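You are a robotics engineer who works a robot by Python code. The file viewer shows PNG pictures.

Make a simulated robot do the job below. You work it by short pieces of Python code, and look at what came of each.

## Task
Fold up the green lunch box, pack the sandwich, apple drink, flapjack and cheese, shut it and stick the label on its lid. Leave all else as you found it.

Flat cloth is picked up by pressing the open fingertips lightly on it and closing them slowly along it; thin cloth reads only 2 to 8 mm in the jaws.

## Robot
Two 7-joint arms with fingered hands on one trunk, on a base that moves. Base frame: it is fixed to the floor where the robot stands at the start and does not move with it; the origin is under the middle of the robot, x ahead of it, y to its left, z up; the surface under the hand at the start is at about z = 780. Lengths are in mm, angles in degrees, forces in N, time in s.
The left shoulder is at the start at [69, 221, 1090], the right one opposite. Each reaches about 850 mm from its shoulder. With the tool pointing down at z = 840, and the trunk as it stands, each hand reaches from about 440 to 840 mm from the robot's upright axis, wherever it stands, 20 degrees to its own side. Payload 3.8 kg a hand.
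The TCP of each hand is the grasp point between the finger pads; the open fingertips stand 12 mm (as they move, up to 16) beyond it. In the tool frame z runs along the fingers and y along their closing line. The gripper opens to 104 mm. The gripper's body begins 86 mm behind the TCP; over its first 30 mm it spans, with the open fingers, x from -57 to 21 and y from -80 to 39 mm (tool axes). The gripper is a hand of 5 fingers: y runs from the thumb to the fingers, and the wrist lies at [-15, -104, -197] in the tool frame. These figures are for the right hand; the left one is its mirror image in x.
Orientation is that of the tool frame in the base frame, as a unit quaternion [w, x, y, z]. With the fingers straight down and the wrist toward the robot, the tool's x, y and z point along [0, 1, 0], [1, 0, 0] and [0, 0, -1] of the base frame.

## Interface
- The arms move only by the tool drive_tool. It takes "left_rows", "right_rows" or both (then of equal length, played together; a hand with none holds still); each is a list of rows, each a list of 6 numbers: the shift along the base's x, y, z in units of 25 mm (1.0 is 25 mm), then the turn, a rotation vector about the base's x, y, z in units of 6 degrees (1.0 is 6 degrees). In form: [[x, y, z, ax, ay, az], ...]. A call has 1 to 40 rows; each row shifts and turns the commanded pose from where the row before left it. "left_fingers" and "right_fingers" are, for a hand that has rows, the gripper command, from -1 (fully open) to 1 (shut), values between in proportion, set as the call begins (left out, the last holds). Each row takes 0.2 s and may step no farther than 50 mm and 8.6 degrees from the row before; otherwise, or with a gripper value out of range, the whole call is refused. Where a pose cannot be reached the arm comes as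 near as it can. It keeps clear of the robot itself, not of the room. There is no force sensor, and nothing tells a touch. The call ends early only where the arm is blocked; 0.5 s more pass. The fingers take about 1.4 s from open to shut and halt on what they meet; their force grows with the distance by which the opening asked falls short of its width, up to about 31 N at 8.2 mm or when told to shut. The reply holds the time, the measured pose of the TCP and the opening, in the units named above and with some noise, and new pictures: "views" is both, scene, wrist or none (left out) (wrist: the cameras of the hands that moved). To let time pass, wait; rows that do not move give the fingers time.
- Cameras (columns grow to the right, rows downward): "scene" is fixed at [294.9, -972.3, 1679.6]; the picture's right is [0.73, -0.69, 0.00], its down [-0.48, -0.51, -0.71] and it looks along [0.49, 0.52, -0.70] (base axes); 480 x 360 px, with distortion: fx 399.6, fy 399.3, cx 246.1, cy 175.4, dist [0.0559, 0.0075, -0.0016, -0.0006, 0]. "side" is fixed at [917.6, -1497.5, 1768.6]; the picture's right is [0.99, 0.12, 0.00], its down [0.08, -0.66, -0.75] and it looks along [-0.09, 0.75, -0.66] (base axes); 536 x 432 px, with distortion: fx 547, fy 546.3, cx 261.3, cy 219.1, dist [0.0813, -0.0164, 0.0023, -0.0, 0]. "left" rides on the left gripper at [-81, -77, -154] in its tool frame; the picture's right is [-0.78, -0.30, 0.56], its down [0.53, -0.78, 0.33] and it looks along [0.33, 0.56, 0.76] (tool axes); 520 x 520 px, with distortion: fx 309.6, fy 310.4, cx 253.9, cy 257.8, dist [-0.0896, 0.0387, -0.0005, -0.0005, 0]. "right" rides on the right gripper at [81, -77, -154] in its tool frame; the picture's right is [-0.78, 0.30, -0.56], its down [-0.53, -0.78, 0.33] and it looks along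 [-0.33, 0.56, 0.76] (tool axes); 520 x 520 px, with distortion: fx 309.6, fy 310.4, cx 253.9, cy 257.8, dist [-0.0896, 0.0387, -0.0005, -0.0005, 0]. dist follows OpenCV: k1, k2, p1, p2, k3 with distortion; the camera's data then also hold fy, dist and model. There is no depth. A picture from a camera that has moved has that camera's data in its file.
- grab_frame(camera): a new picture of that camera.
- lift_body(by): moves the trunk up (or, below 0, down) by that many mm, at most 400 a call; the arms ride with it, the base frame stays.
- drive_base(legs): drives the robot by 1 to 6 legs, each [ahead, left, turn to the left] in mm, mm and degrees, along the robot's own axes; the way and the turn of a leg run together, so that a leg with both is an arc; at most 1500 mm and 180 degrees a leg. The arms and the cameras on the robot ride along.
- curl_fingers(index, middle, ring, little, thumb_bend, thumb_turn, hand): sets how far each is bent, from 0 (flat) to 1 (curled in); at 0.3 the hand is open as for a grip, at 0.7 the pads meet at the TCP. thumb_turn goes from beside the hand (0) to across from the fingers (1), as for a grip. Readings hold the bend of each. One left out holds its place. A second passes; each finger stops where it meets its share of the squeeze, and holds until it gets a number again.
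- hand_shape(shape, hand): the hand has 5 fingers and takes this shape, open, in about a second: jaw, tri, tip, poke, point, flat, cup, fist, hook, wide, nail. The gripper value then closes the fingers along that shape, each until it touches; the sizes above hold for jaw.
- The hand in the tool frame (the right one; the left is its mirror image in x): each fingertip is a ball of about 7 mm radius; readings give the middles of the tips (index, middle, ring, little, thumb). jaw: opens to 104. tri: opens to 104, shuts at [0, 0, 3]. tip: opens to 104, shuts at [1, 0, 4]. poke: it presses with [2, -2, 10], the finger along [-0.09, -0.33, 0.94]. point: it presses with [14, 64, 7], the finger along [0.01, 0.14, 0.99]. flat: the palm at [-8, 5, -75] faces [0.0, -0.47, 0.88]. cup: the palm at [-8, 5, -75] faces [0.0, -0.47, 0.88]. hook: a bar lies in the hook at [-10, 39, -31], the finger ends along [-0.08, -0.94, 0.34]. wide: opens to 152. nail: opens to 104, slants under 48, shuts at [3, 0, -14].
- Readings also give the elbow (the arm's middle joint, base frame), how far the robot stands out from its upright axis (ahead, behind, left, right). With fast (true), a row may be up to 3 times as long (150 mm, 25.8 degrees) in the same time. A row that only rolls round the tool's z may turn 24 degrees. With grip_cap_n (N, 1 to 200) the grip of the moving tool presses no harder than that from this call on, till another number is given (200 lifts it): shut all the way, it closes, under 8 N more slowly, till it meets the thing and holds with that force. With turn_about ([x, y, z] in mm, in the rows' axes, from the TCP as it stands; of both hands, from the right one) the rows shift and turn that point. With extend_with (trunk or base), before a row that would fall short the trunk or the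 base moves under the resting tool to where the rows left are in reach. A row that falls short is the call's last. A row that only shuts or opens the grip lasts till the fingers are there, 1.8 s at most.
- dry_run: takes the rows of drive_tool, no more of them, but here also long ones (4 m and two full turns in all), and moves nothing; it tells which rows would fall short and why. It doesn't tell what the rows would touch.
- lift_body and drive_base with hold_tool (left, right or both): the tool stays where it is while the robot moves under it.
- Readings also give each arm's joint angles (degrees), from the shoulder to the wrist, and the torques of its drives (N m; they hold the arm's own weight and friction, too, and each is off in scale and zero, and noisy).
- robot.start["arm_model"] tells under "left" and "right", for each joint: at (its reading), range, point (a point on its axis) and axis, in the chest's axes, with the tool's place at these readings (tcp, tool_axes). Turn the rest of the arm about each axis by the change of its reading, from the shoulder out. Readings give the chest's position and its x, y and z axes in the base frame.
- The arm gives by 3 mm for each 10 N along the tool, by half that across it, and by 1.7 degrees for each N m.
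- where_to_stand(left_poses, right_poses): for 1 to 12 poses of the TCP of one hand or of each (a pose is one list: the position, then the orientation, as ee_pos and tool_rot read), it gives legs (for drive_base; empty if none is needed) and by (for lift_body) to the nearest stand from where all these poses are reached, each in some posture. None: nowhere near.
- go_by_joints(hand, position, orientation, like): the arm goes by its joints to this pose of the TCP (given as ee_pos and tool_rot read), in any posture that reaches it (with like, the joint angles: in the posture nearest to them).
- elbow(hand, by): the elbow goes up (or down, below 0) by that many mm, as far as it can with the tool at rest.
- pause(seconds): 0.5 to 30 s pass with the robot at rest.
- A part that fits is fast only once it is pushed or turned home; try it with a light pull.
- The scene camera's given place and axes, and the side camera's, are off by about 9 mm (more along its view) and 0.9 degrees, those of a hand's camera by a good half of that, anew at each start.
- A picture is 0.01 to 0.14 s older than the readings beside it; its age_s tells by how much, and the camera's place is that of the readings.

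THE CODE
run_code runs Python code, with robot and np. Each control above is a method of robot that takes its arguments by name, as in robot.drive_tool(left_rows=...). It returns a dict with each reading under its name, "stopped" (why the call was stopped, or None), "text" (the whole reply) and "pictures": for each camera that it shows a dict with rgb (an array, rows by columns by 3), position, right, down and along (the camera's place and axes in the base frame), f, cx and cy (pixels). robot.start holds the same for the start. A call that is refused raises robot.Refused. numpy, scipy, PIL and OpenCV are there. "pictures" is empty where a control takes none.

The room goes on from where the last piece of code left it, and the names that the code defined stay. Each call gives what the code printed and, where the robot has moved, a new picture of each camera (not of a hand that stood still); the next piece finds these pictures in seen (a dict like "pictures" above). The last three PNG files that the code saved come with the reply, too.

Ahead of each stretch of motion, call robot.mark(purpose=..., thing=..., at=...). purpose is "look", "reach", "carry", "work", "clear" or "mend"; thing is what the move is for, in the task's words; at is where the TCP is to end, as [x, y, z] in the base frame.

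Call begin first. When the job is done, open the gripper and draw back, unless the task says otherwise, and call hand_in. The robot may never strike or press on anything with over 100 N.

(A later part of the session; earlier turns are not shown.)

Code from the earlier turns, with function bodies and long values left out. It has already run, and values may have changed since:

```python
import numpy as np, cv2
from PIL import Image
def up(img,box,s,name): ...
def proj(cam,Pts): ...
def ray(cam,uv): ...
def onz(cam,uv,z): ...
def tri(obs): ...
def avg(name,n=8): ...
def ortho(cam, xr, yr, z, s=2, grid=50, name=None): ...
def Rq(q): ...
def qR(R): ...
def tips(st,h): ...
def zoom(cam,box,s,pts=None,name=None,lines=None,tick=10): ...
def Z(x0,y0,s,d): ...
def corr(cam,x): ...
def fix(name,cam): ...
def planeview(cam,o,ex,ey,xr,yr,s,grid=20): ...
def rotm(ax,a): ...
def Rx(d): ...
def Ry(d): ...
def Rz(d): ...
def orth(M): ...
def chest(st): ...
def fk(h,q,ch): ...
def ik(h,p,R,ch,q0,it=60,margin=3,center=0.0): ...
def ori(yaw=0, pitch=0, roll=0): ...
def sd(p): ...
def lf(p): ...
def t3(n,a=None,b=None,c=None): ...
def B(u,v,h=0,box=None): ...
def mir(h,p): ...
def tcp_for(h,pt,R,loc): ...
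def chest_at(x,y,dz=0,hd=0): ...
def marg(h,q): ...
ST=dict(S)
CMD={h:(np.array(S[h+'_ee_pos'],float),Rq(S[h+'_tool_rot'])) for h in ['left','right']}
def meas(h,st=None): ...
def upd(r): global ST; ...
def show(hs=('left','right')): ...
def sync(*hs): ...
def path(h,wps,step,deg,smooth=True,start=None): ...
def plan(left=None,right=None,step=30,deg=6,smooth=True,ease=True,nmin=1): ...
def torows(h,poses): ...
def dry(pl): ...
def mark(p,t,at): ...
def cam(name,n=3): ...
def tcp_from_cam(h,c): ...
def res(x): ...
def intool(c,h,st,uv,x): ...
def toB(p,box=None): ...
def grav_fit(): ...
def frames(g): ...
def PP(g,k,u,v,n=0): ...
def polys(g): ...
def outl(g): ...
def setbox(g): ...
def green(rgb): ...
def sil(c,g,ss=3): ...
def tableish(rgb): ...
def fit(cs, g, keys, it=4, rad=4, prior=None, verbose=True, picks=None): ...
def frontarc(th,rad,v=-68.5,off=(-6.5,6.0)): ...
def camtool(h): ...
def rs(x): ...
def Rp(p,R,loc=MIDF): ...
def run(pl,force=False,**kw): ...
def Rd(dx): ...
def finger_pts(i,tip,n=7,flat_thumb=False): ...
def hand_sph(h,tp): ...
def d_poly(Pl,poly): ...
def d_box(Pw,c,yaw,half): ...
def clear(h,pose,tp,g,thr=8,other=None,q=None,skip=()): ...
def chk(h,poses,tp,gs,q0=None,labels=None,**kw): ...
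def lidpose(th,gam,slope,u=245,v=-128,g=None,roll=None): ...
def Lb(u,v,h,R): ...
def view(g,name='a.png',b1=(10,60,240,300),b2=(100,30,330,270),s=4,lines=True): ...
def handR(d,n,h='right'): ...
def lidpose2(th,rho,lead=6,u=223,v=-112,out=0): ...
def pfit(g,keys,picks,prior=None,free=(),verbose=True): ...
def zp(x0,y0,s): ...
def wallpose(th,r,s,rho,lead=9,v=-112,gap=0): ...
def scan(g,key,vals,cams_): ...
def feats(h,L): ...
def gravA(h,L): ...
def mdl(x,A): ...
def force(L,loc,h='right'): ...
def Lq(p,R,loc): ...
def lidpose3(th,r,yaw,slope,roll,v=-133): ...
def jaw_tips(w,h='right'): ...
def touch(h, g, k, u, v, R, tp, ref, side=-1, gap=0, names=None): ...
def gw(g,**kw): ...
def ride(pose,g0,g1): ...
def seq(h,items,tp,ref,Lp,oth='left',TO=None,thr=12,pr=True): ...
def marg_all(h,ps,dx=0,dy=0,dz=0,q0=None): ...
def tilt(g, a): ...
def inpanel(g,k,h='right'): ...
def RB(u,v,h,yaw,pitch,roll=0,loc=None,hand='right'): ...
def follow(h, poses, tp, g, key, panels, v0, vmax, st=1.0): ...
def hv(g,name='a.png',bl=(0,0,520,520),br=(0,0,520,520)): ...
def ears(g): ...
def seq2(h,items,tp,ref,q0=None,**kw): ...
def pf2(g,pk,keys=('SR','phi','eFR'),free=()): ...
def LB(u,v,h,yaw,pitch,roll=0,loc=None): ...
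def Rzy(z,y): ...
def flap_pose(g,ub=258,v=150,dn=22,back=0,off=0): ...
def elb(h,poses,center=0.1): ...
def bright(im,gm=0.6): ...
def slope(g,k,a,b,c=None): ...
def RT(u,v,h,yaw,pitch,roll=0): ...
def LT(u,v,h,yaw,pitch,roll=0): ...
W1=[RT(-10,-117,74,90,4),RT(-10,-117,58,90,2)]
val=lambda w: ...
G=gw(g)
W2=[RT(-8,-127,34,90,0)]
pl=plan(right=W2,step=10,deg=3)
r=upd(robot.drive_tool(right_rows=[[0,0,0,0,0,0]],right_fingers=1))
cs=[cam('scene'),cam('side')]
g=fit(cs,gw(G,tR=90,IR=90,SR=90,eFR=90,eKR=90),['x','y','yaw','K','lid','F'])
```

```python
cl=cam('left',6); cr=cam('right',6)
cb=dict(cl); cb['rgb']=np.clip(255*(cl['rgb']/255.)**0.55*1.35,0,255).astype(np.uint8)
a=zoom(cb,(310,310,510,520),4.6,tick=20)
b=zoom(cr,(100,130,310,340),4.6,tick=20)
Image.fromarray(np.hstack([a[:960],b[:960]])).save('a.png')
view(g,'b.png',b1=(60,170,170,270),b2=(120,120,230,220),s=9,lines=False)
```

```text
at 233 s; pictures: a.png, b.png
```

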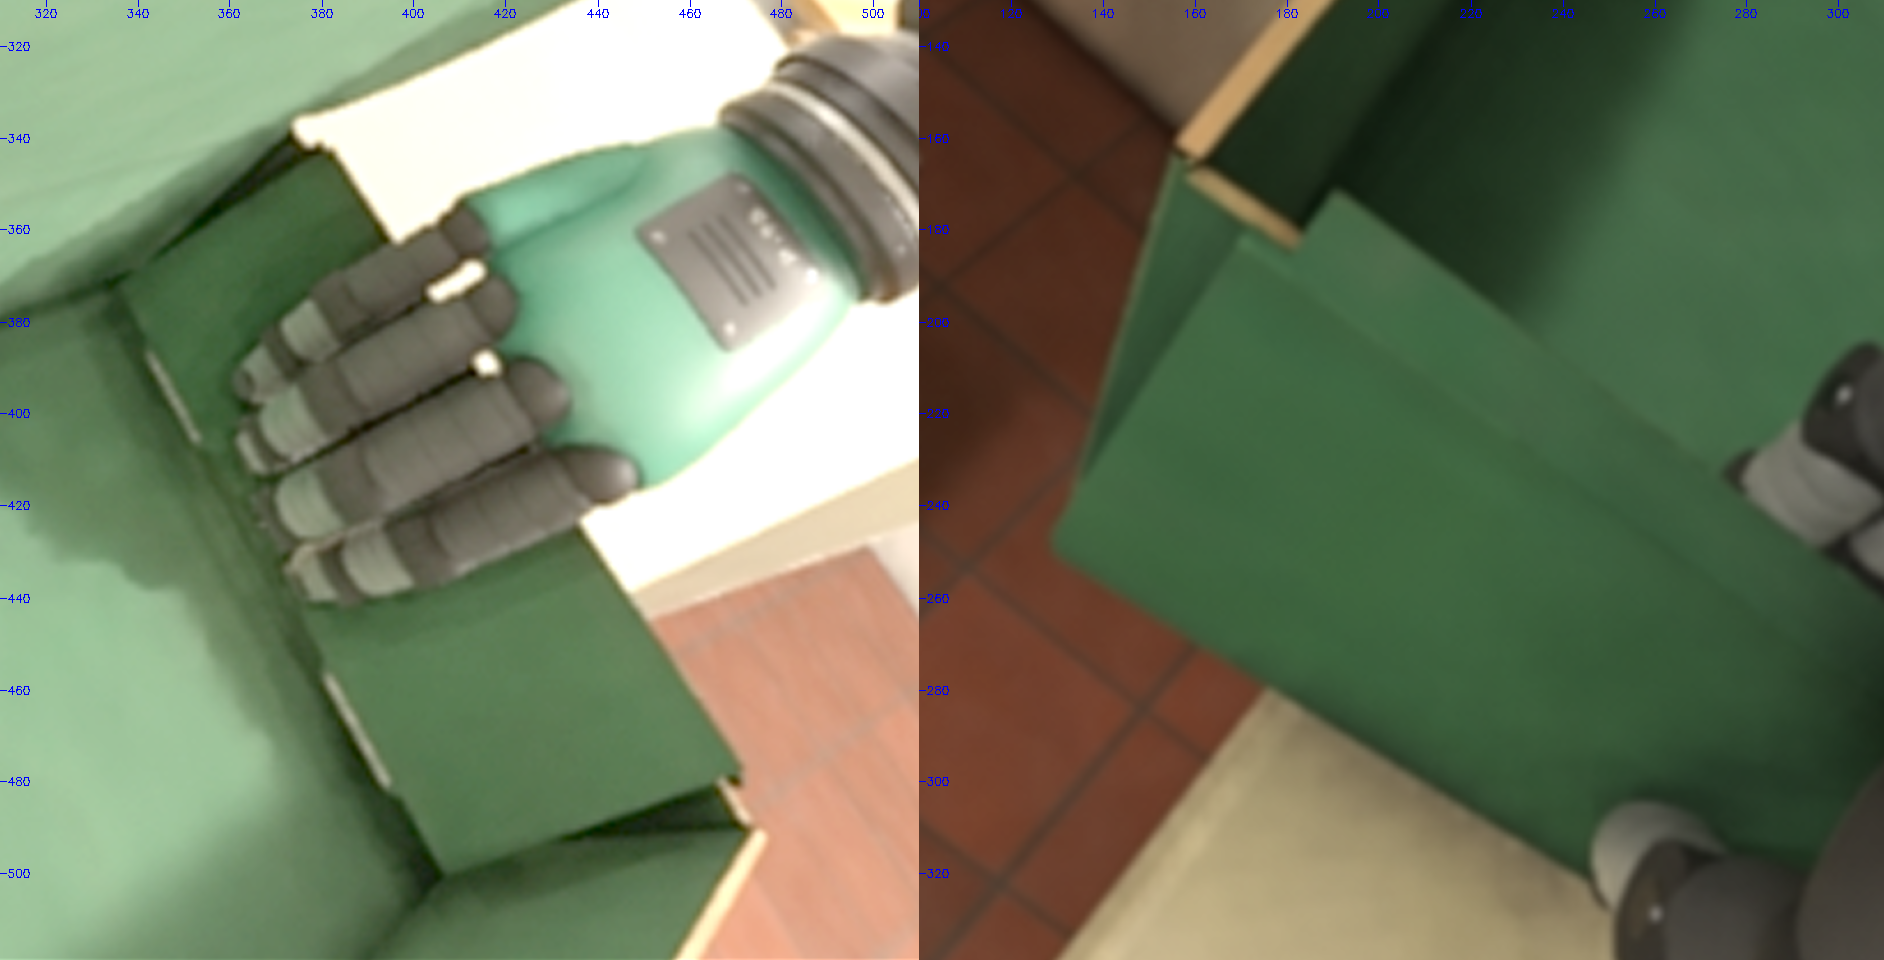

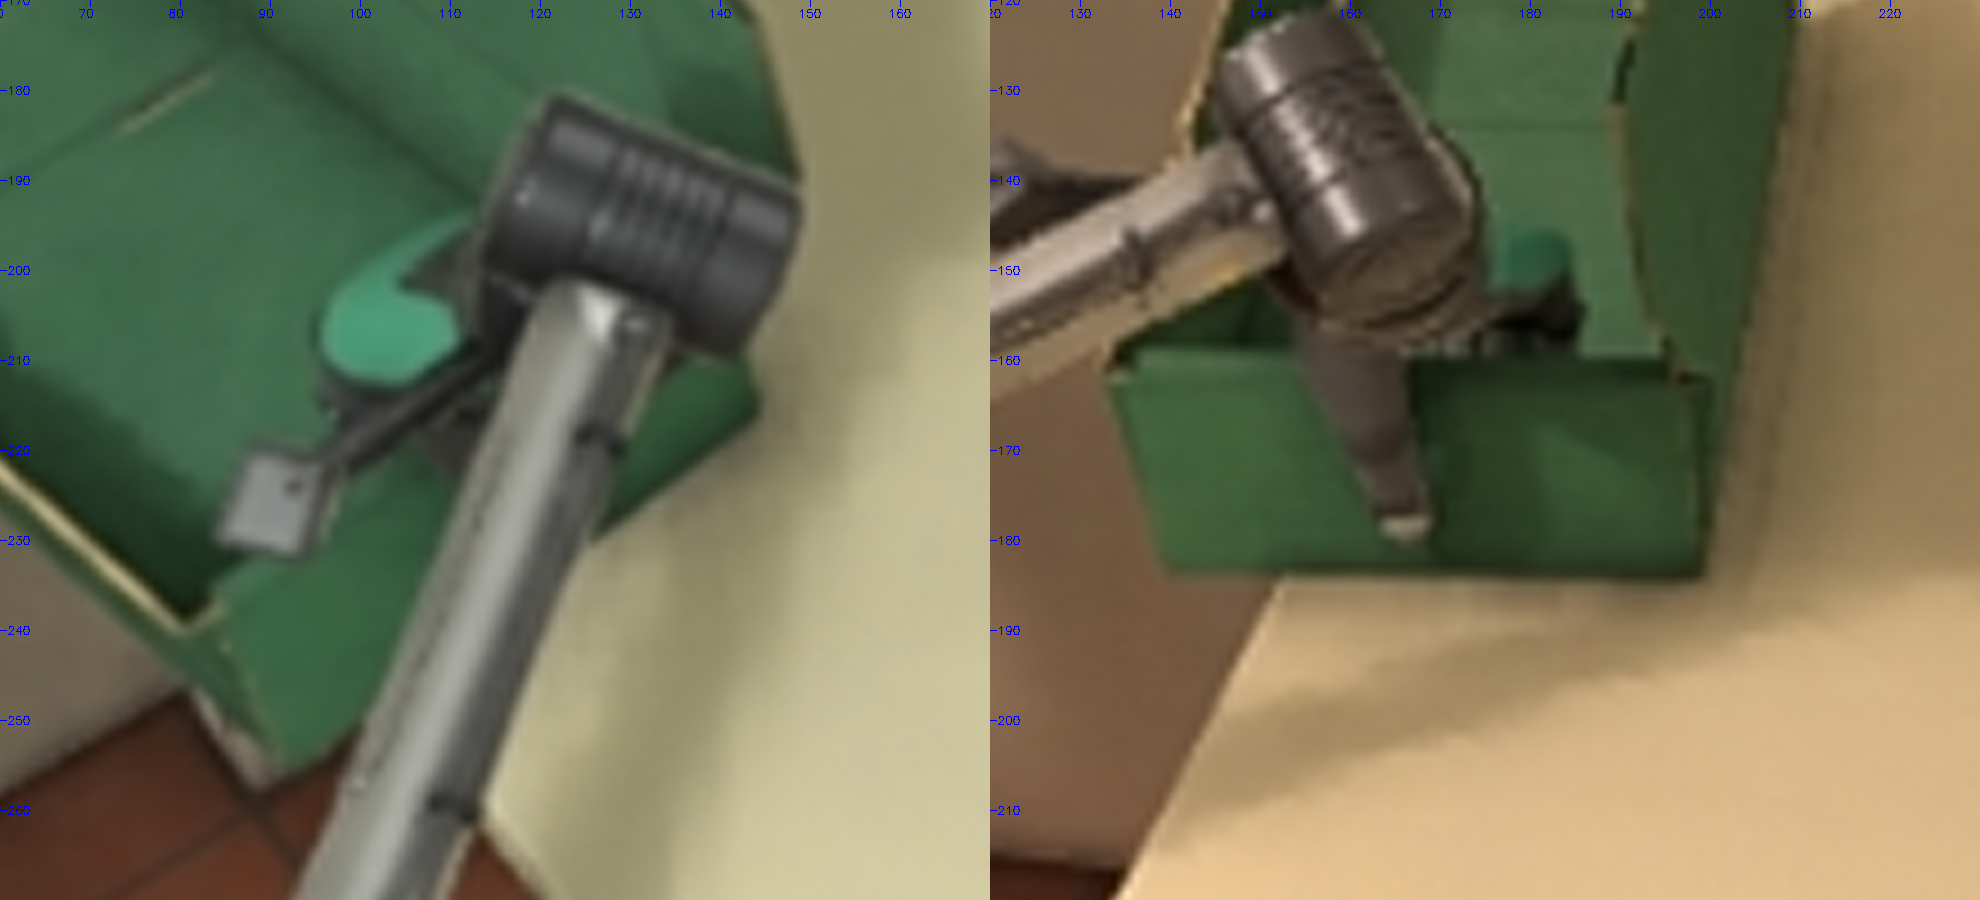

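```python
pk=[(cl,'IR',(-80.2,-293,-1.2),(406.5,500.5)),(cl,'IR',(-82.5,-216,-1.2),(471.5,479)),(cl,'IR',(82.5,-216,-1.2),(381.5,342)),(cl,'IR',(80.2,-293,-1.2),(334.5,373)),
    (cl,'F',(-164.3,-130.6,0),(475.5,491)),
    (cr,'SR',(-87.5,-209.5,-1.2),(170,181.5)),(cr,'SR',(-87.5,-130.6,-1.2),(129,249)),(cr,'IR',(-82.5,-216,-1.2),(190.5,171)),(cr,'F',(-164.3,-130.6,0),(157.5,162.5))]
g2=pf2(gw(g,SR=92,tR=80,IR=80),pk,keys=('SR','tR','IR','F'),free=(cr,cl))
g3=pf2(gw(g,SR=92,tR=80,IR=80),pk,keys=('SR','phi','F'),free=(cr,cl))
setbox(g)
for gg in (g2,g3):
    print([toB(PP(gg,k,0,v)).round(1) for k,v in (('SR',-209.5),('IR',-216),('IR',-293),('IR',-296.5))])
    print(inpanel(gg,'IR')[:4].tolist(),inpanel(gg,'SR')[4])
cb=dict(cl); cb['rgb']=np.clip(255*(cl['rgb']/255.)**0.55*1.35,0,255).astype(np.uint8)
a=zoom(cb,(310,310,510,520),4.6,tick=20,lines=outl(g2))
b=zoom(cr,(100,130,310,340),4.6,tick=20,lines=outl(g2))
Image.fromarray(np.hstack([a[:960],b[:960]])).save('a.png')
```

```text
{'SR': np.float64(87.5), 'tR': np.float64(75.7), 'IR': np.float64(81.8), 'F': np.float64(84.3)} [-0.3  6.1  0.3  0.2 -2.2  0.7] [0.4 1.8 0.7 0.4 1.4 0.3 1.4 1.5 1.8]
{'SR': np.float64(87.5), 'phi': np.float64(157.5), 'F': np.float64(84.3)} [-0.3  6.1  0.3  0.1 -2.1  0.8] [0.5 1.8 0.6 0.3 1.5 0.3 1.5 1.5 1.7]
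[array([   0. , -134.1,   80.3]), array([   0. , -127.8,   82.2]), array([  0. , -95.2,  12.5]), array([  0. , -93.7,   9.3])]
[[-11.0, -280.0, -12.0], [6.0, -278.0, -11.0], [22.0, -274.0, -11.0], [38.0, -263.0, -15.0]] [  -5. -161.  -10.]
[array([  -0. , -134.1,   80.3]), array([  -0. , -127.8,   81.9]), array([ -0. , -95.2,  12.1]), array([ -0. , -93.7,   9. ])]
[[-11.0, -280.0, -12.0], [6.0, -278.0, -11.0], [22.0, -273.0, -11.0], [38.0, -262.0, -15.0]] [  -5. -161.  -10.]
at 233 s; pictures: a.png
```

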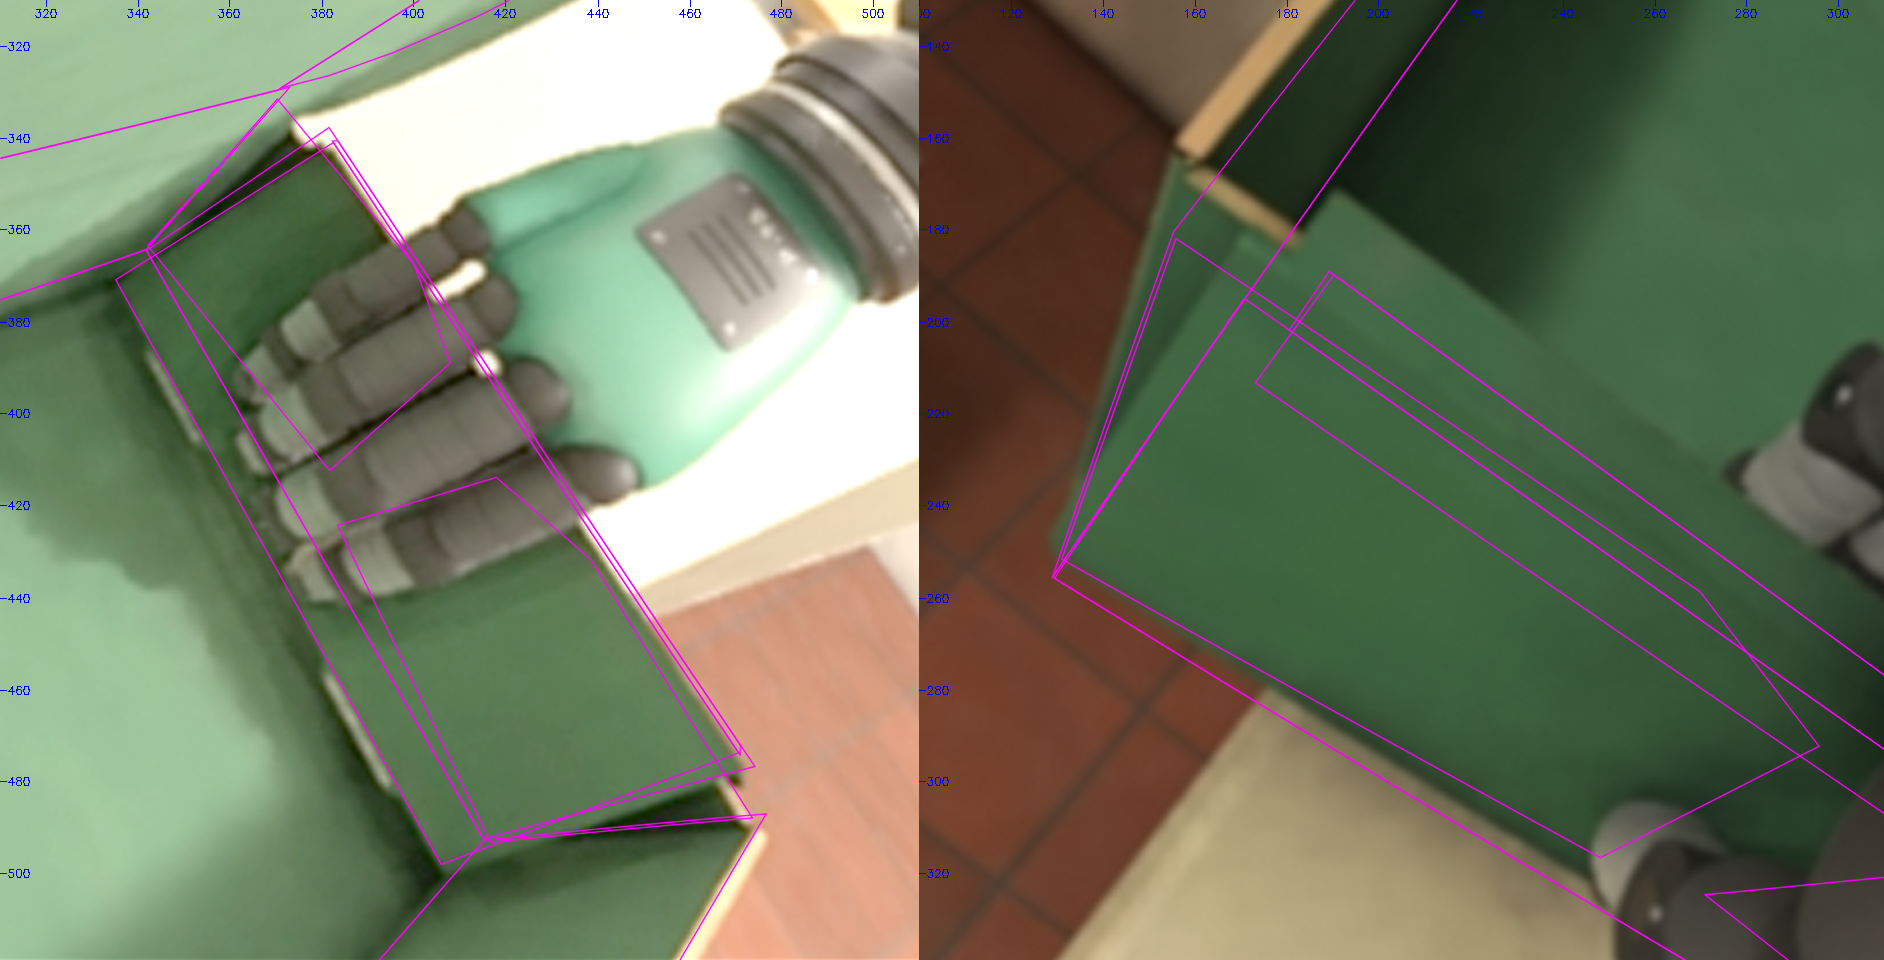

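```python
r=robot.grab_frame(camera='right'); print(r['text'][:1500]); print(r.keys())
```

```text
taken
dict_keys(['stopped', 'text', 'taken', 'pictures'])
at 233 s; pictures: none, as the robot has not moved
```

```python
r=robot.dry_run(right_rows=[[0,0,0,0,0,0]]); print(r['text']); print(tips(ST,'right').round(0))
```

```text
every row is in reach
right fingertips at the last pose, as now bent (base frame): [[475.0, -231.0, 810.0], [492.0, -229.0, 811.0], [508.0, -229.0, 814.0], [524.0, -226.0, 826.0], [485.0, -272.0, 814.0]]
[[ 475. -227.  809.]
 [ 492. -227.  810.]
 [ 509. -227.  814.]
 [ 525. -226.  826.]
 [ 487. -278.  811.]]
at 233 s; pictures: scene, side
```

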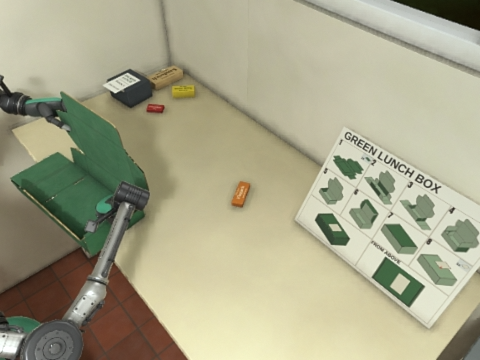

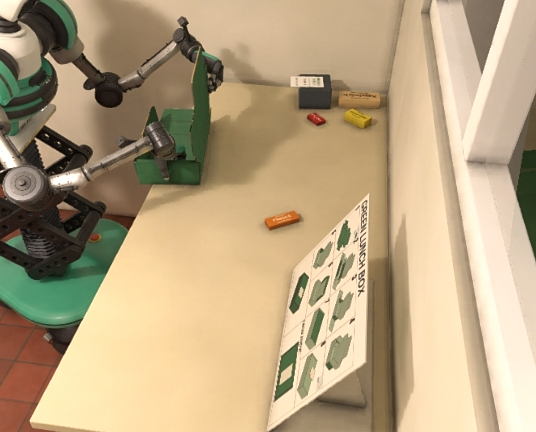

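```python
r=upd(robot.pause(seconds=1.0)); print(r['text'].split('\n')[0]); show(['right']); print(ST['right_fingertips']); print('F',force(ST,[0,0,3])[0].round(1))
print(robot.dry_run(right_rows=[[0,0,0,0,0,0]])['text']); print(tips(ST,'right').round(0))
```

```text
clock: 234.3
right tcp [ 485.  -265.5  812.9] err [ 2.  -0.9 -0.4] rot err [0.1 0.2 0.4] w 34.0 jaw bend [0.5, 0.5, 0.52, 0.53, 0.65, 1.0] 
   q [58.2, 39.5, -42.6, 91.9, 89.9, -86.6, -59.8] tq [15.85, 0.63, 7.96, 3.94, 1.05, 1.09, 0.13] elb [233.5, -525.3, 941.1]
[[6.0, 33.1, 4.1], [-11.8, 33.2, 3.3], [-27.1, 30.6, 0.0], [-42.3, 32.1, -11.5], [0.6, -8.2, 0.6]]
F [0.7 2.8 1.5]
every row is in reach
right fingertips at the last pose, as now bent (base frame): [[475.0, -232.0, 810.0], [492.0, -230.0, 811.0], [508.0, -230.0, 814.0], [523.0, -227.0, 826.0], [485.0, -272.0, 813.0]]
[[ 475. -233.  809.]
 [ 493. -231.  810.]
 [ 508. -232.  813.]
 [ 523. -228.  824.]
 [ 485. -274.  812.]]
at 234 s; pictures: scene, side
```

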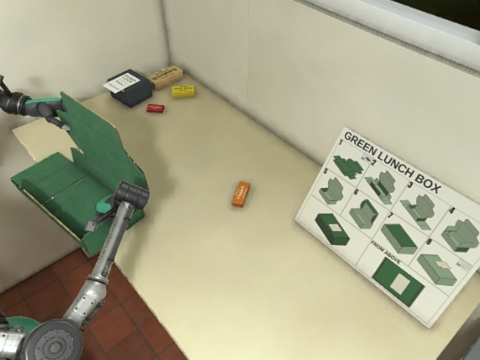

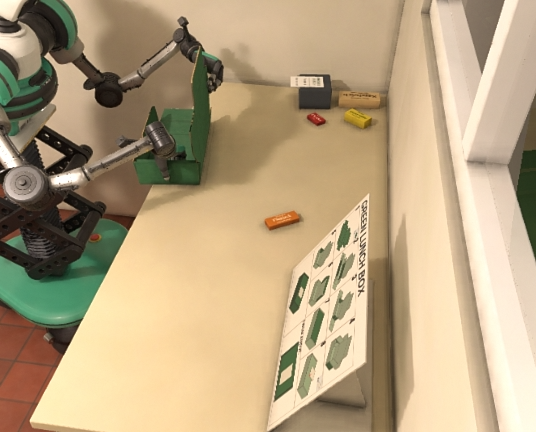

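```python
def look2(g,bl=(310,310,510,520),br=(100,130,310,340),s=4.6,lines=False,name='a.png'):
    global cs,cl,cr
    cs=[cam('scene'),cam('side')]; cl=cam('left',5); cr=cam('right',5)
    cb=dict(cl); cb['rgb']=np.clip(255*(cl['rgb']/255.)**0.55*1.35,0,255).astype(np.uint8)
    a=zoom(cb,bl,s,tick=20,lines=outl(g) if lines else None); b=zoom(cr,br,s,tick=20,lines=outl(g) if lines else None)
    n=min(len(a),len(b)); Image.fromarray(np.hstack([a[:n],b[:n]])).save(name)
look2(g2)
g=fit(cs,g2,['x','y','yaw','K','lid','F']); setbox(g)
print('tips',np.array([toB(t) for t in tips(ST,'right')]).round(0))
print(robot.dry_run(right_rows=[[0,0,0,0,0,0]])['text'])
```

```text
467 edge pts, med 0.25 {'x': 476.3, 'y': -136.3, 'yaw': 6.3, 'K': 78.9, 'lid': 14.9, 'F': 84.2}
tips [[ -12.  -96.   30.]
 [   6.  -96.   30.]
 [  21.  -98.   34.]
 [  36.  -97.   45.]
 [  -6. -138.   33.]]
every row is in reach
right fingertips at the last pose, as now bent (base frame): [[475.0, -232.0, 810.0], [492.0, -230.0, 811.0], [508.0, -230.0, 814.0], [523.0, -227.0, 826.0], [485.0, -272.0, 813.0]]
at 234 s; pictures: scene, side, a.png
```

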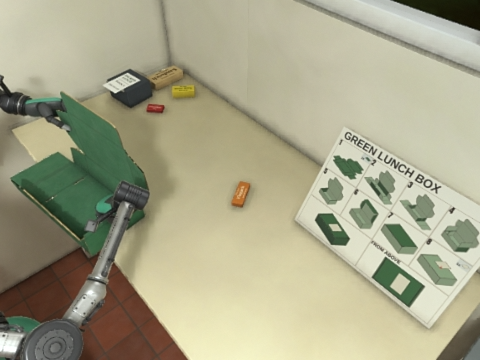

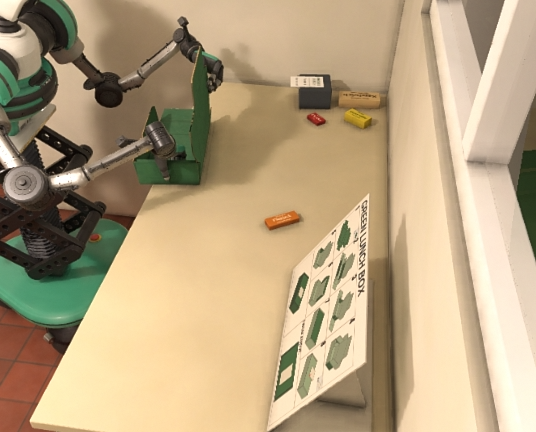

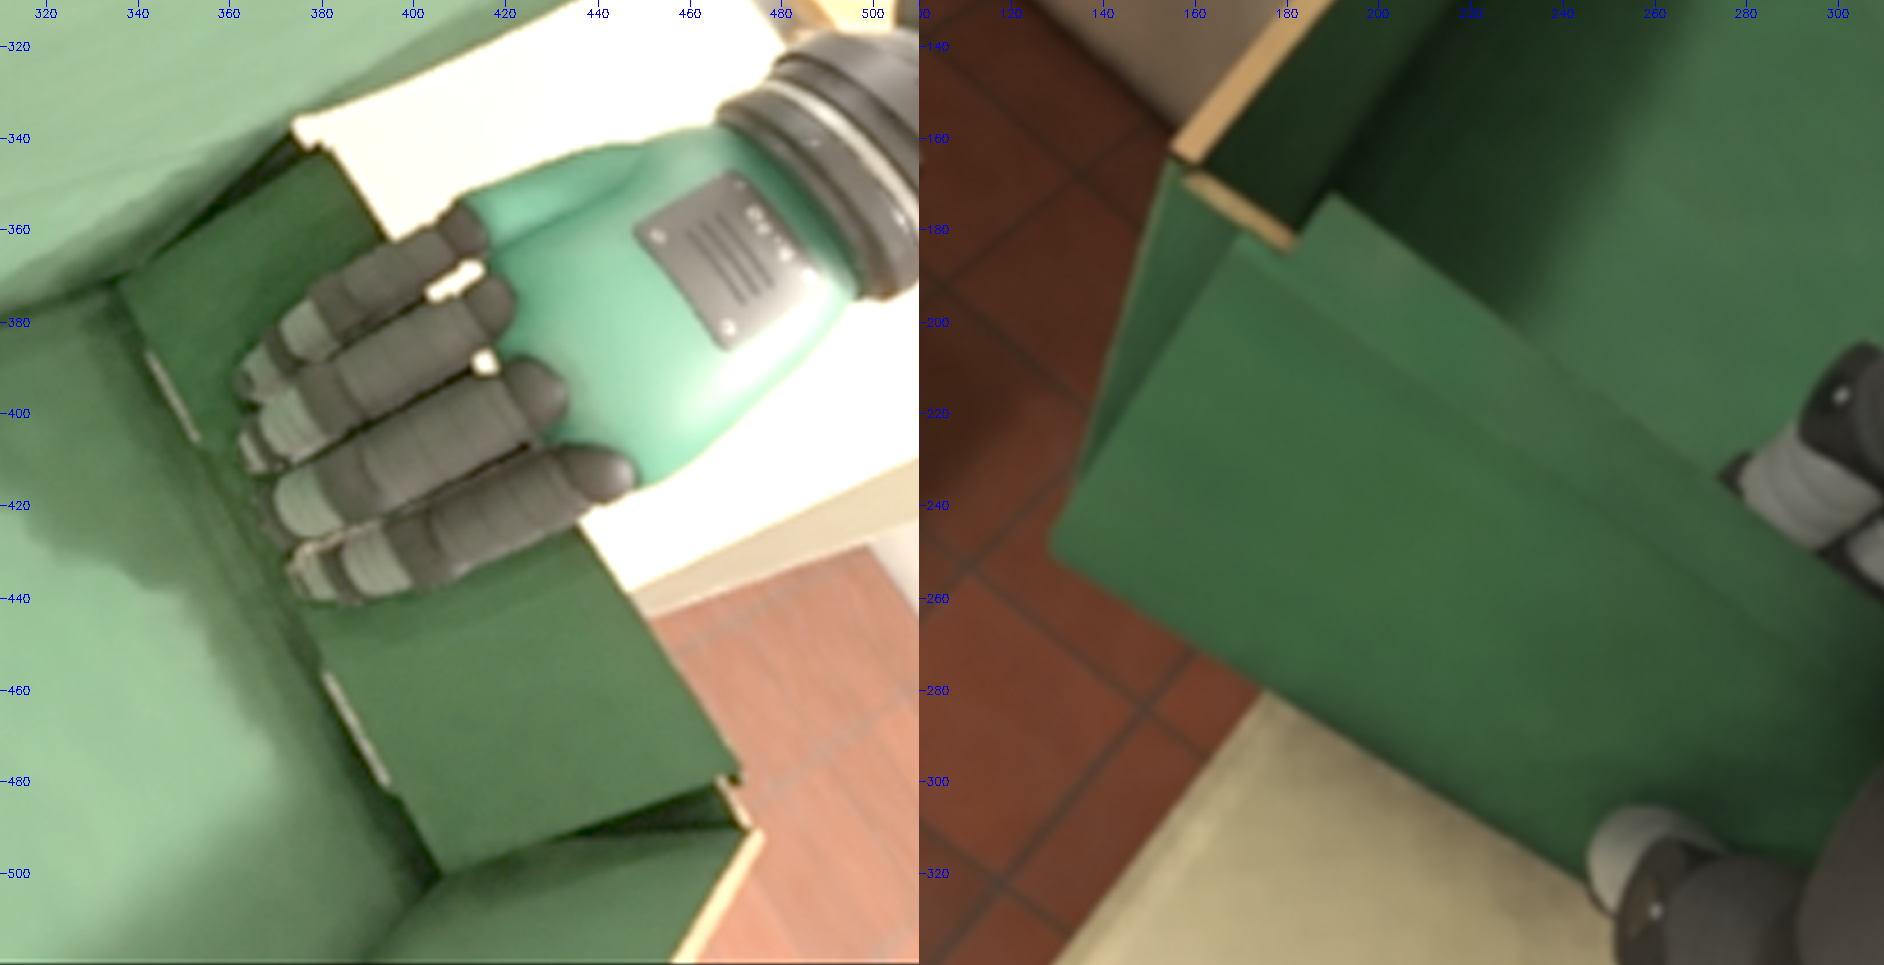

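```python
mark('work','green lunch box: right inner wall',CMD['right'][0])
r=upd(robot.curl_fingers(index=0.72,middle=0.72,ring=0.72,little=0.72,hand='right')); print(r['text'].split('\n')[0]); show(['right']); print(ST['right_fingertips']); print('F',force(ST,[0,0,3])[0].round(1))
look2(g2)
g=fit(cs,g,['x','y','yaw','K','lid','F']); setbox(g)
print('tips',np.array([toB(t) for t in tips(ST,'right')]).round(0))
```

```text
clock: 235.4
right tcp [ 484.  -263.6  812.7] err [ 1.   1.  -0.6] rot err [0.2 0.1 1.6] w 26.2 fingers bend [0.5, 0.51, 0.54, 0.61, 0.64, 1.0] 
   q [58.5, 39.2, -42.7, 91.7, 90.2, -87.1, -60.6] tq [15.81, 2.6, 7.84, 2.07, 0.01, 1.12, 0.53] elb [232.5, -526.6, 942.2]
[[5.4, 29.7, 6.6], [-10.8, 29.7, 5.1], [-27.9, 27.3, 1.7], [-45.2, 19.6, -12.0], [1.0, -10.4, 2.4]]
F [ 0.  -0.   1.3]
438 edge pts, med 0.37 {'x': 478.0, 'y': -135.8, 'yaw': 5.3, 'K': 77.3, 'lid': 19.2, 'F': 84.3}
tips [[ -13.  -98.   27.]
 [   3.  -98.   28.]
 [  21.  -99.   32.]
 [  38. -106.   45.]
 [  -6. -138.   31.]]
at 235 s; pictures: scene, right, side, a.png
```

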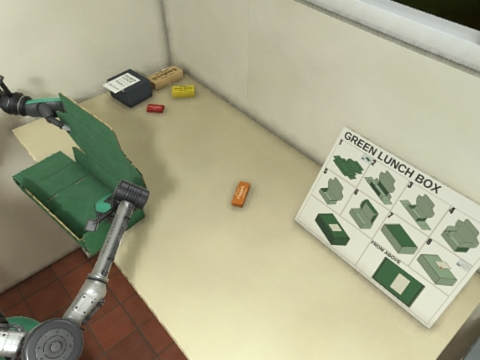

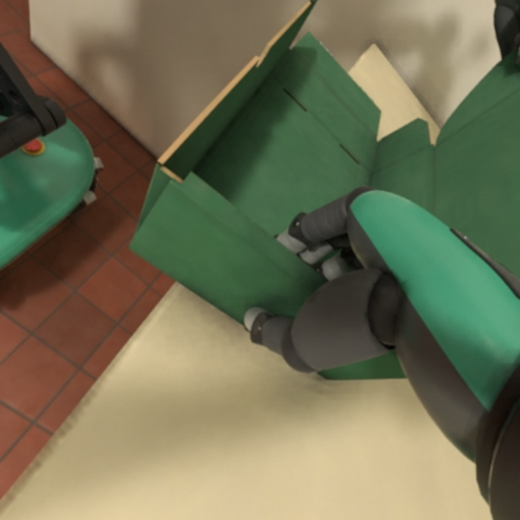

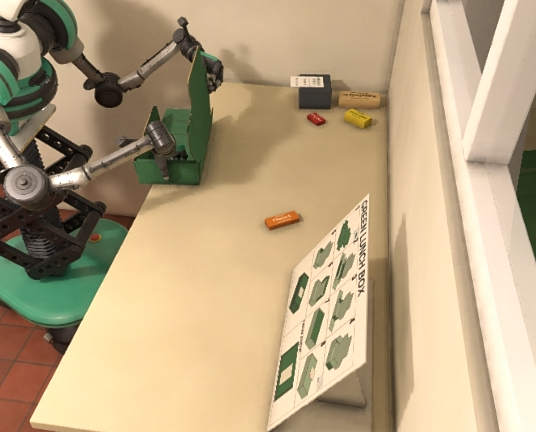

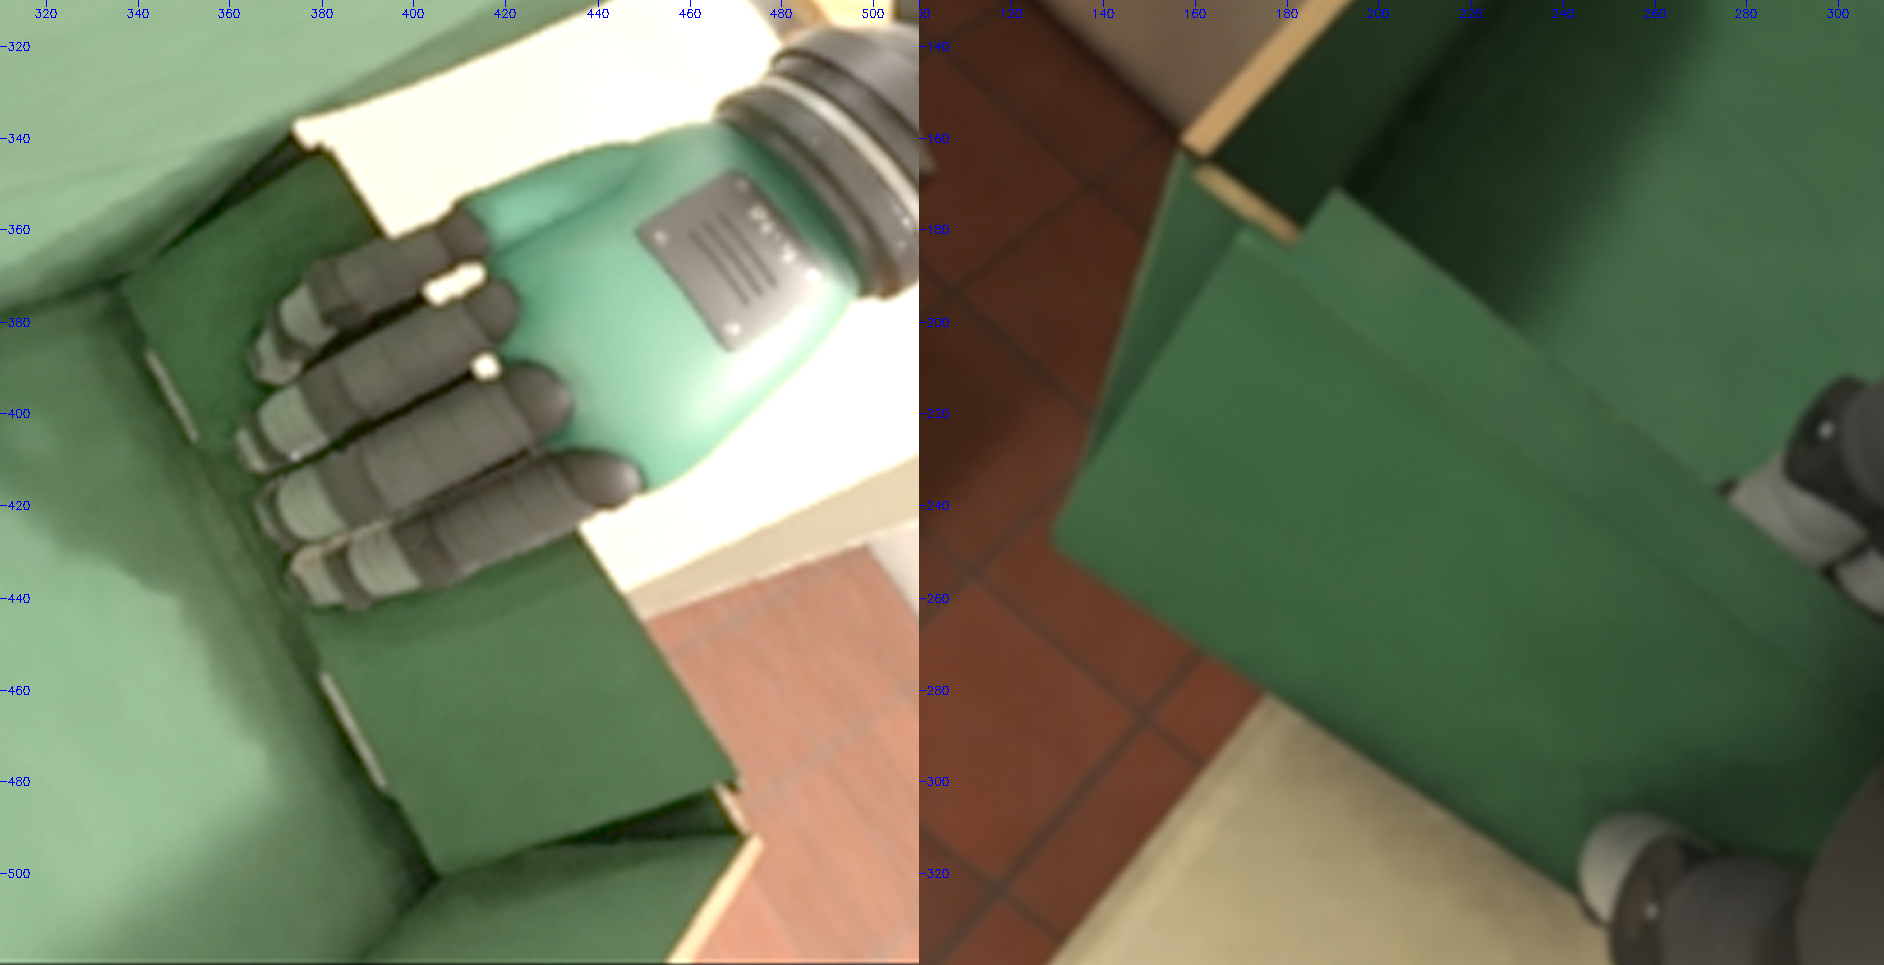

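```python
cs=[cam('scene',12),cam('side',12)]; cl=cam('left',10); cr=cam('right',10)
def br_(c,gm=0.6,k=1.3):
    c=dict(c); c['rgb']=np.clip(255*(c['rgb']/255.)**gm*k,0,255).astype(np.uint8); return c
a=zoom(br_(cs[1]),(125,145,215,195),11,tick=10); b=zoom(br_(cs[0]),(70,215,120,265),11,tick=10)
c=zoom(br_(cl,0.5,1.4),(325,325,405,385),10,tick=10); d=zoom(br_(cl,0.5,1.4),(420,455,494,515),10,tick=10)
Image.fromarray(np.vstack([np.hstack([a,b])[:,:1540],np.hstack([c,d])[:,:1540]])).save('a.png')
Image.fromarray(zoom(br_(cr,0.7,1.3),(110,120,430,400),4,tick=20)).save('b.png')
print(toB(cl['position']).round(0),toB(cr['position']).round(0))
```

```text
[ 19. 267. 300.] [ -84. -210.  184.]
at 235 s; pictures: a.png, b.png
```

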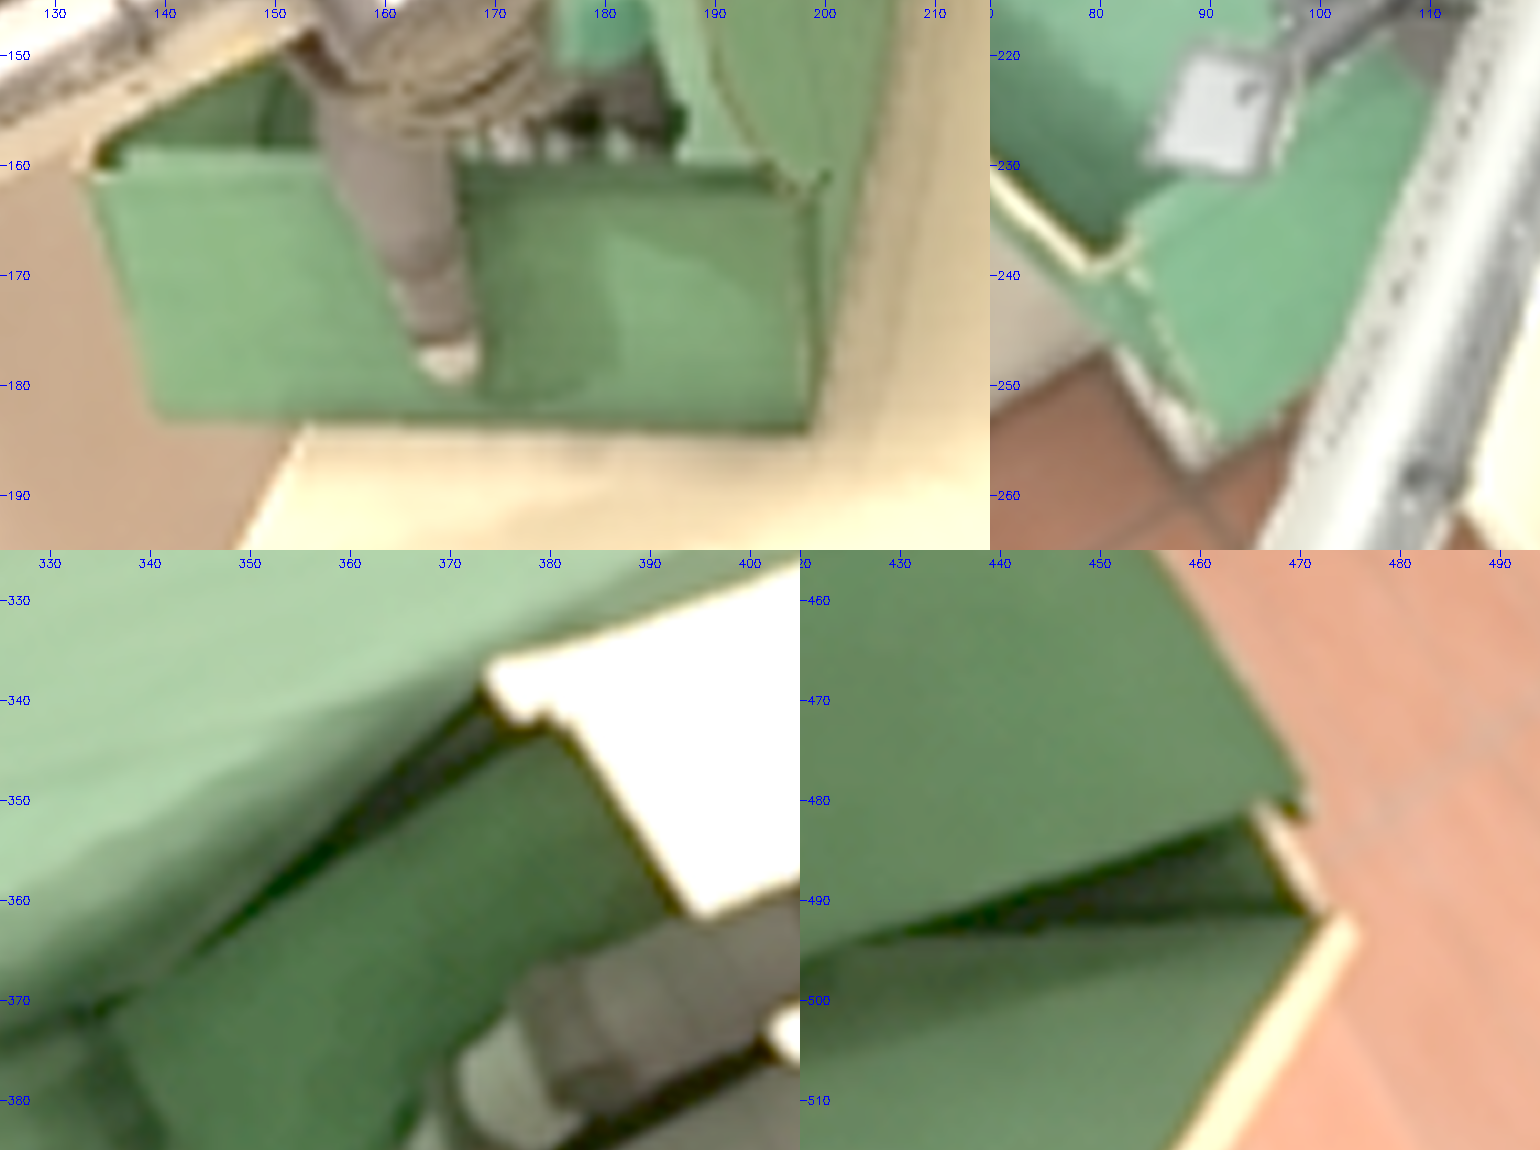

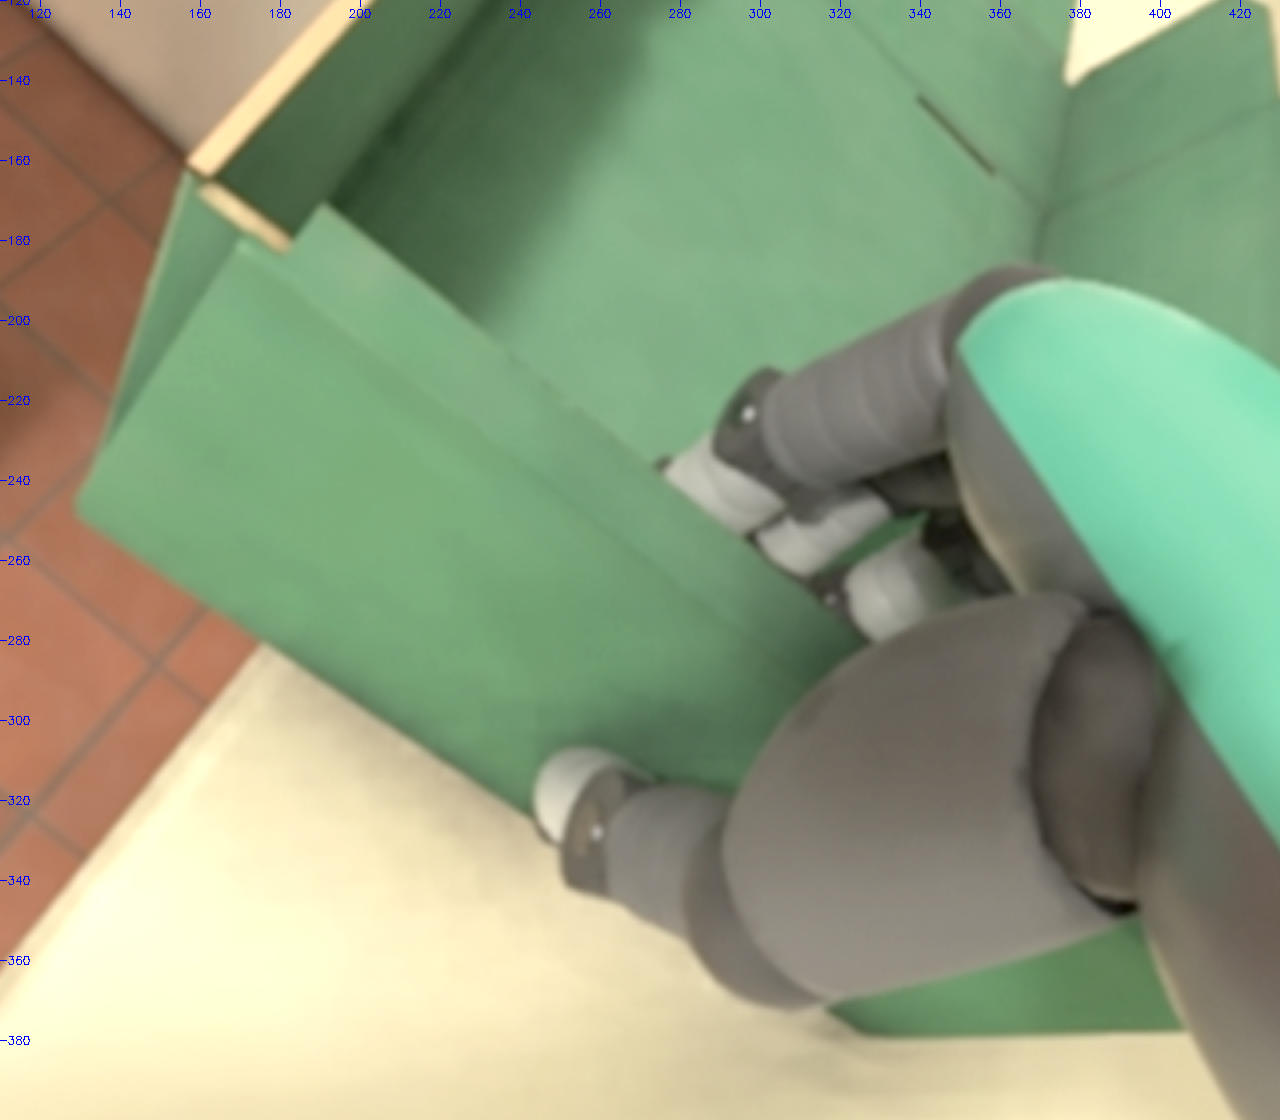

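```python
def st_(c,lo,hi,gm=0.8):
    c=dict(c); a=c['rgb'].astype(float); c['rgb']=np.clip(255*np.clip((a-lo)/(hi-lo),0,1)**gm,0,255).astype(np.uint8); return c
c2=st_(cl,5,90)
a=zoom(c2,(350,430,440,520),10.5,tick=10); b=zoom(c2,(305,350,395,440),10.5,tick=10)
Image.fromarray(np.hstack([a,b])).save('a.png')
Image.fromarray(zoom(st_(cl,5,130),(80,200,520,520),3.6,tick=20,lines=outl(gw(g,K=84,lid=10)))).save('b.png')
```

```text
at 235 s; pictures: a.png, b.png
```

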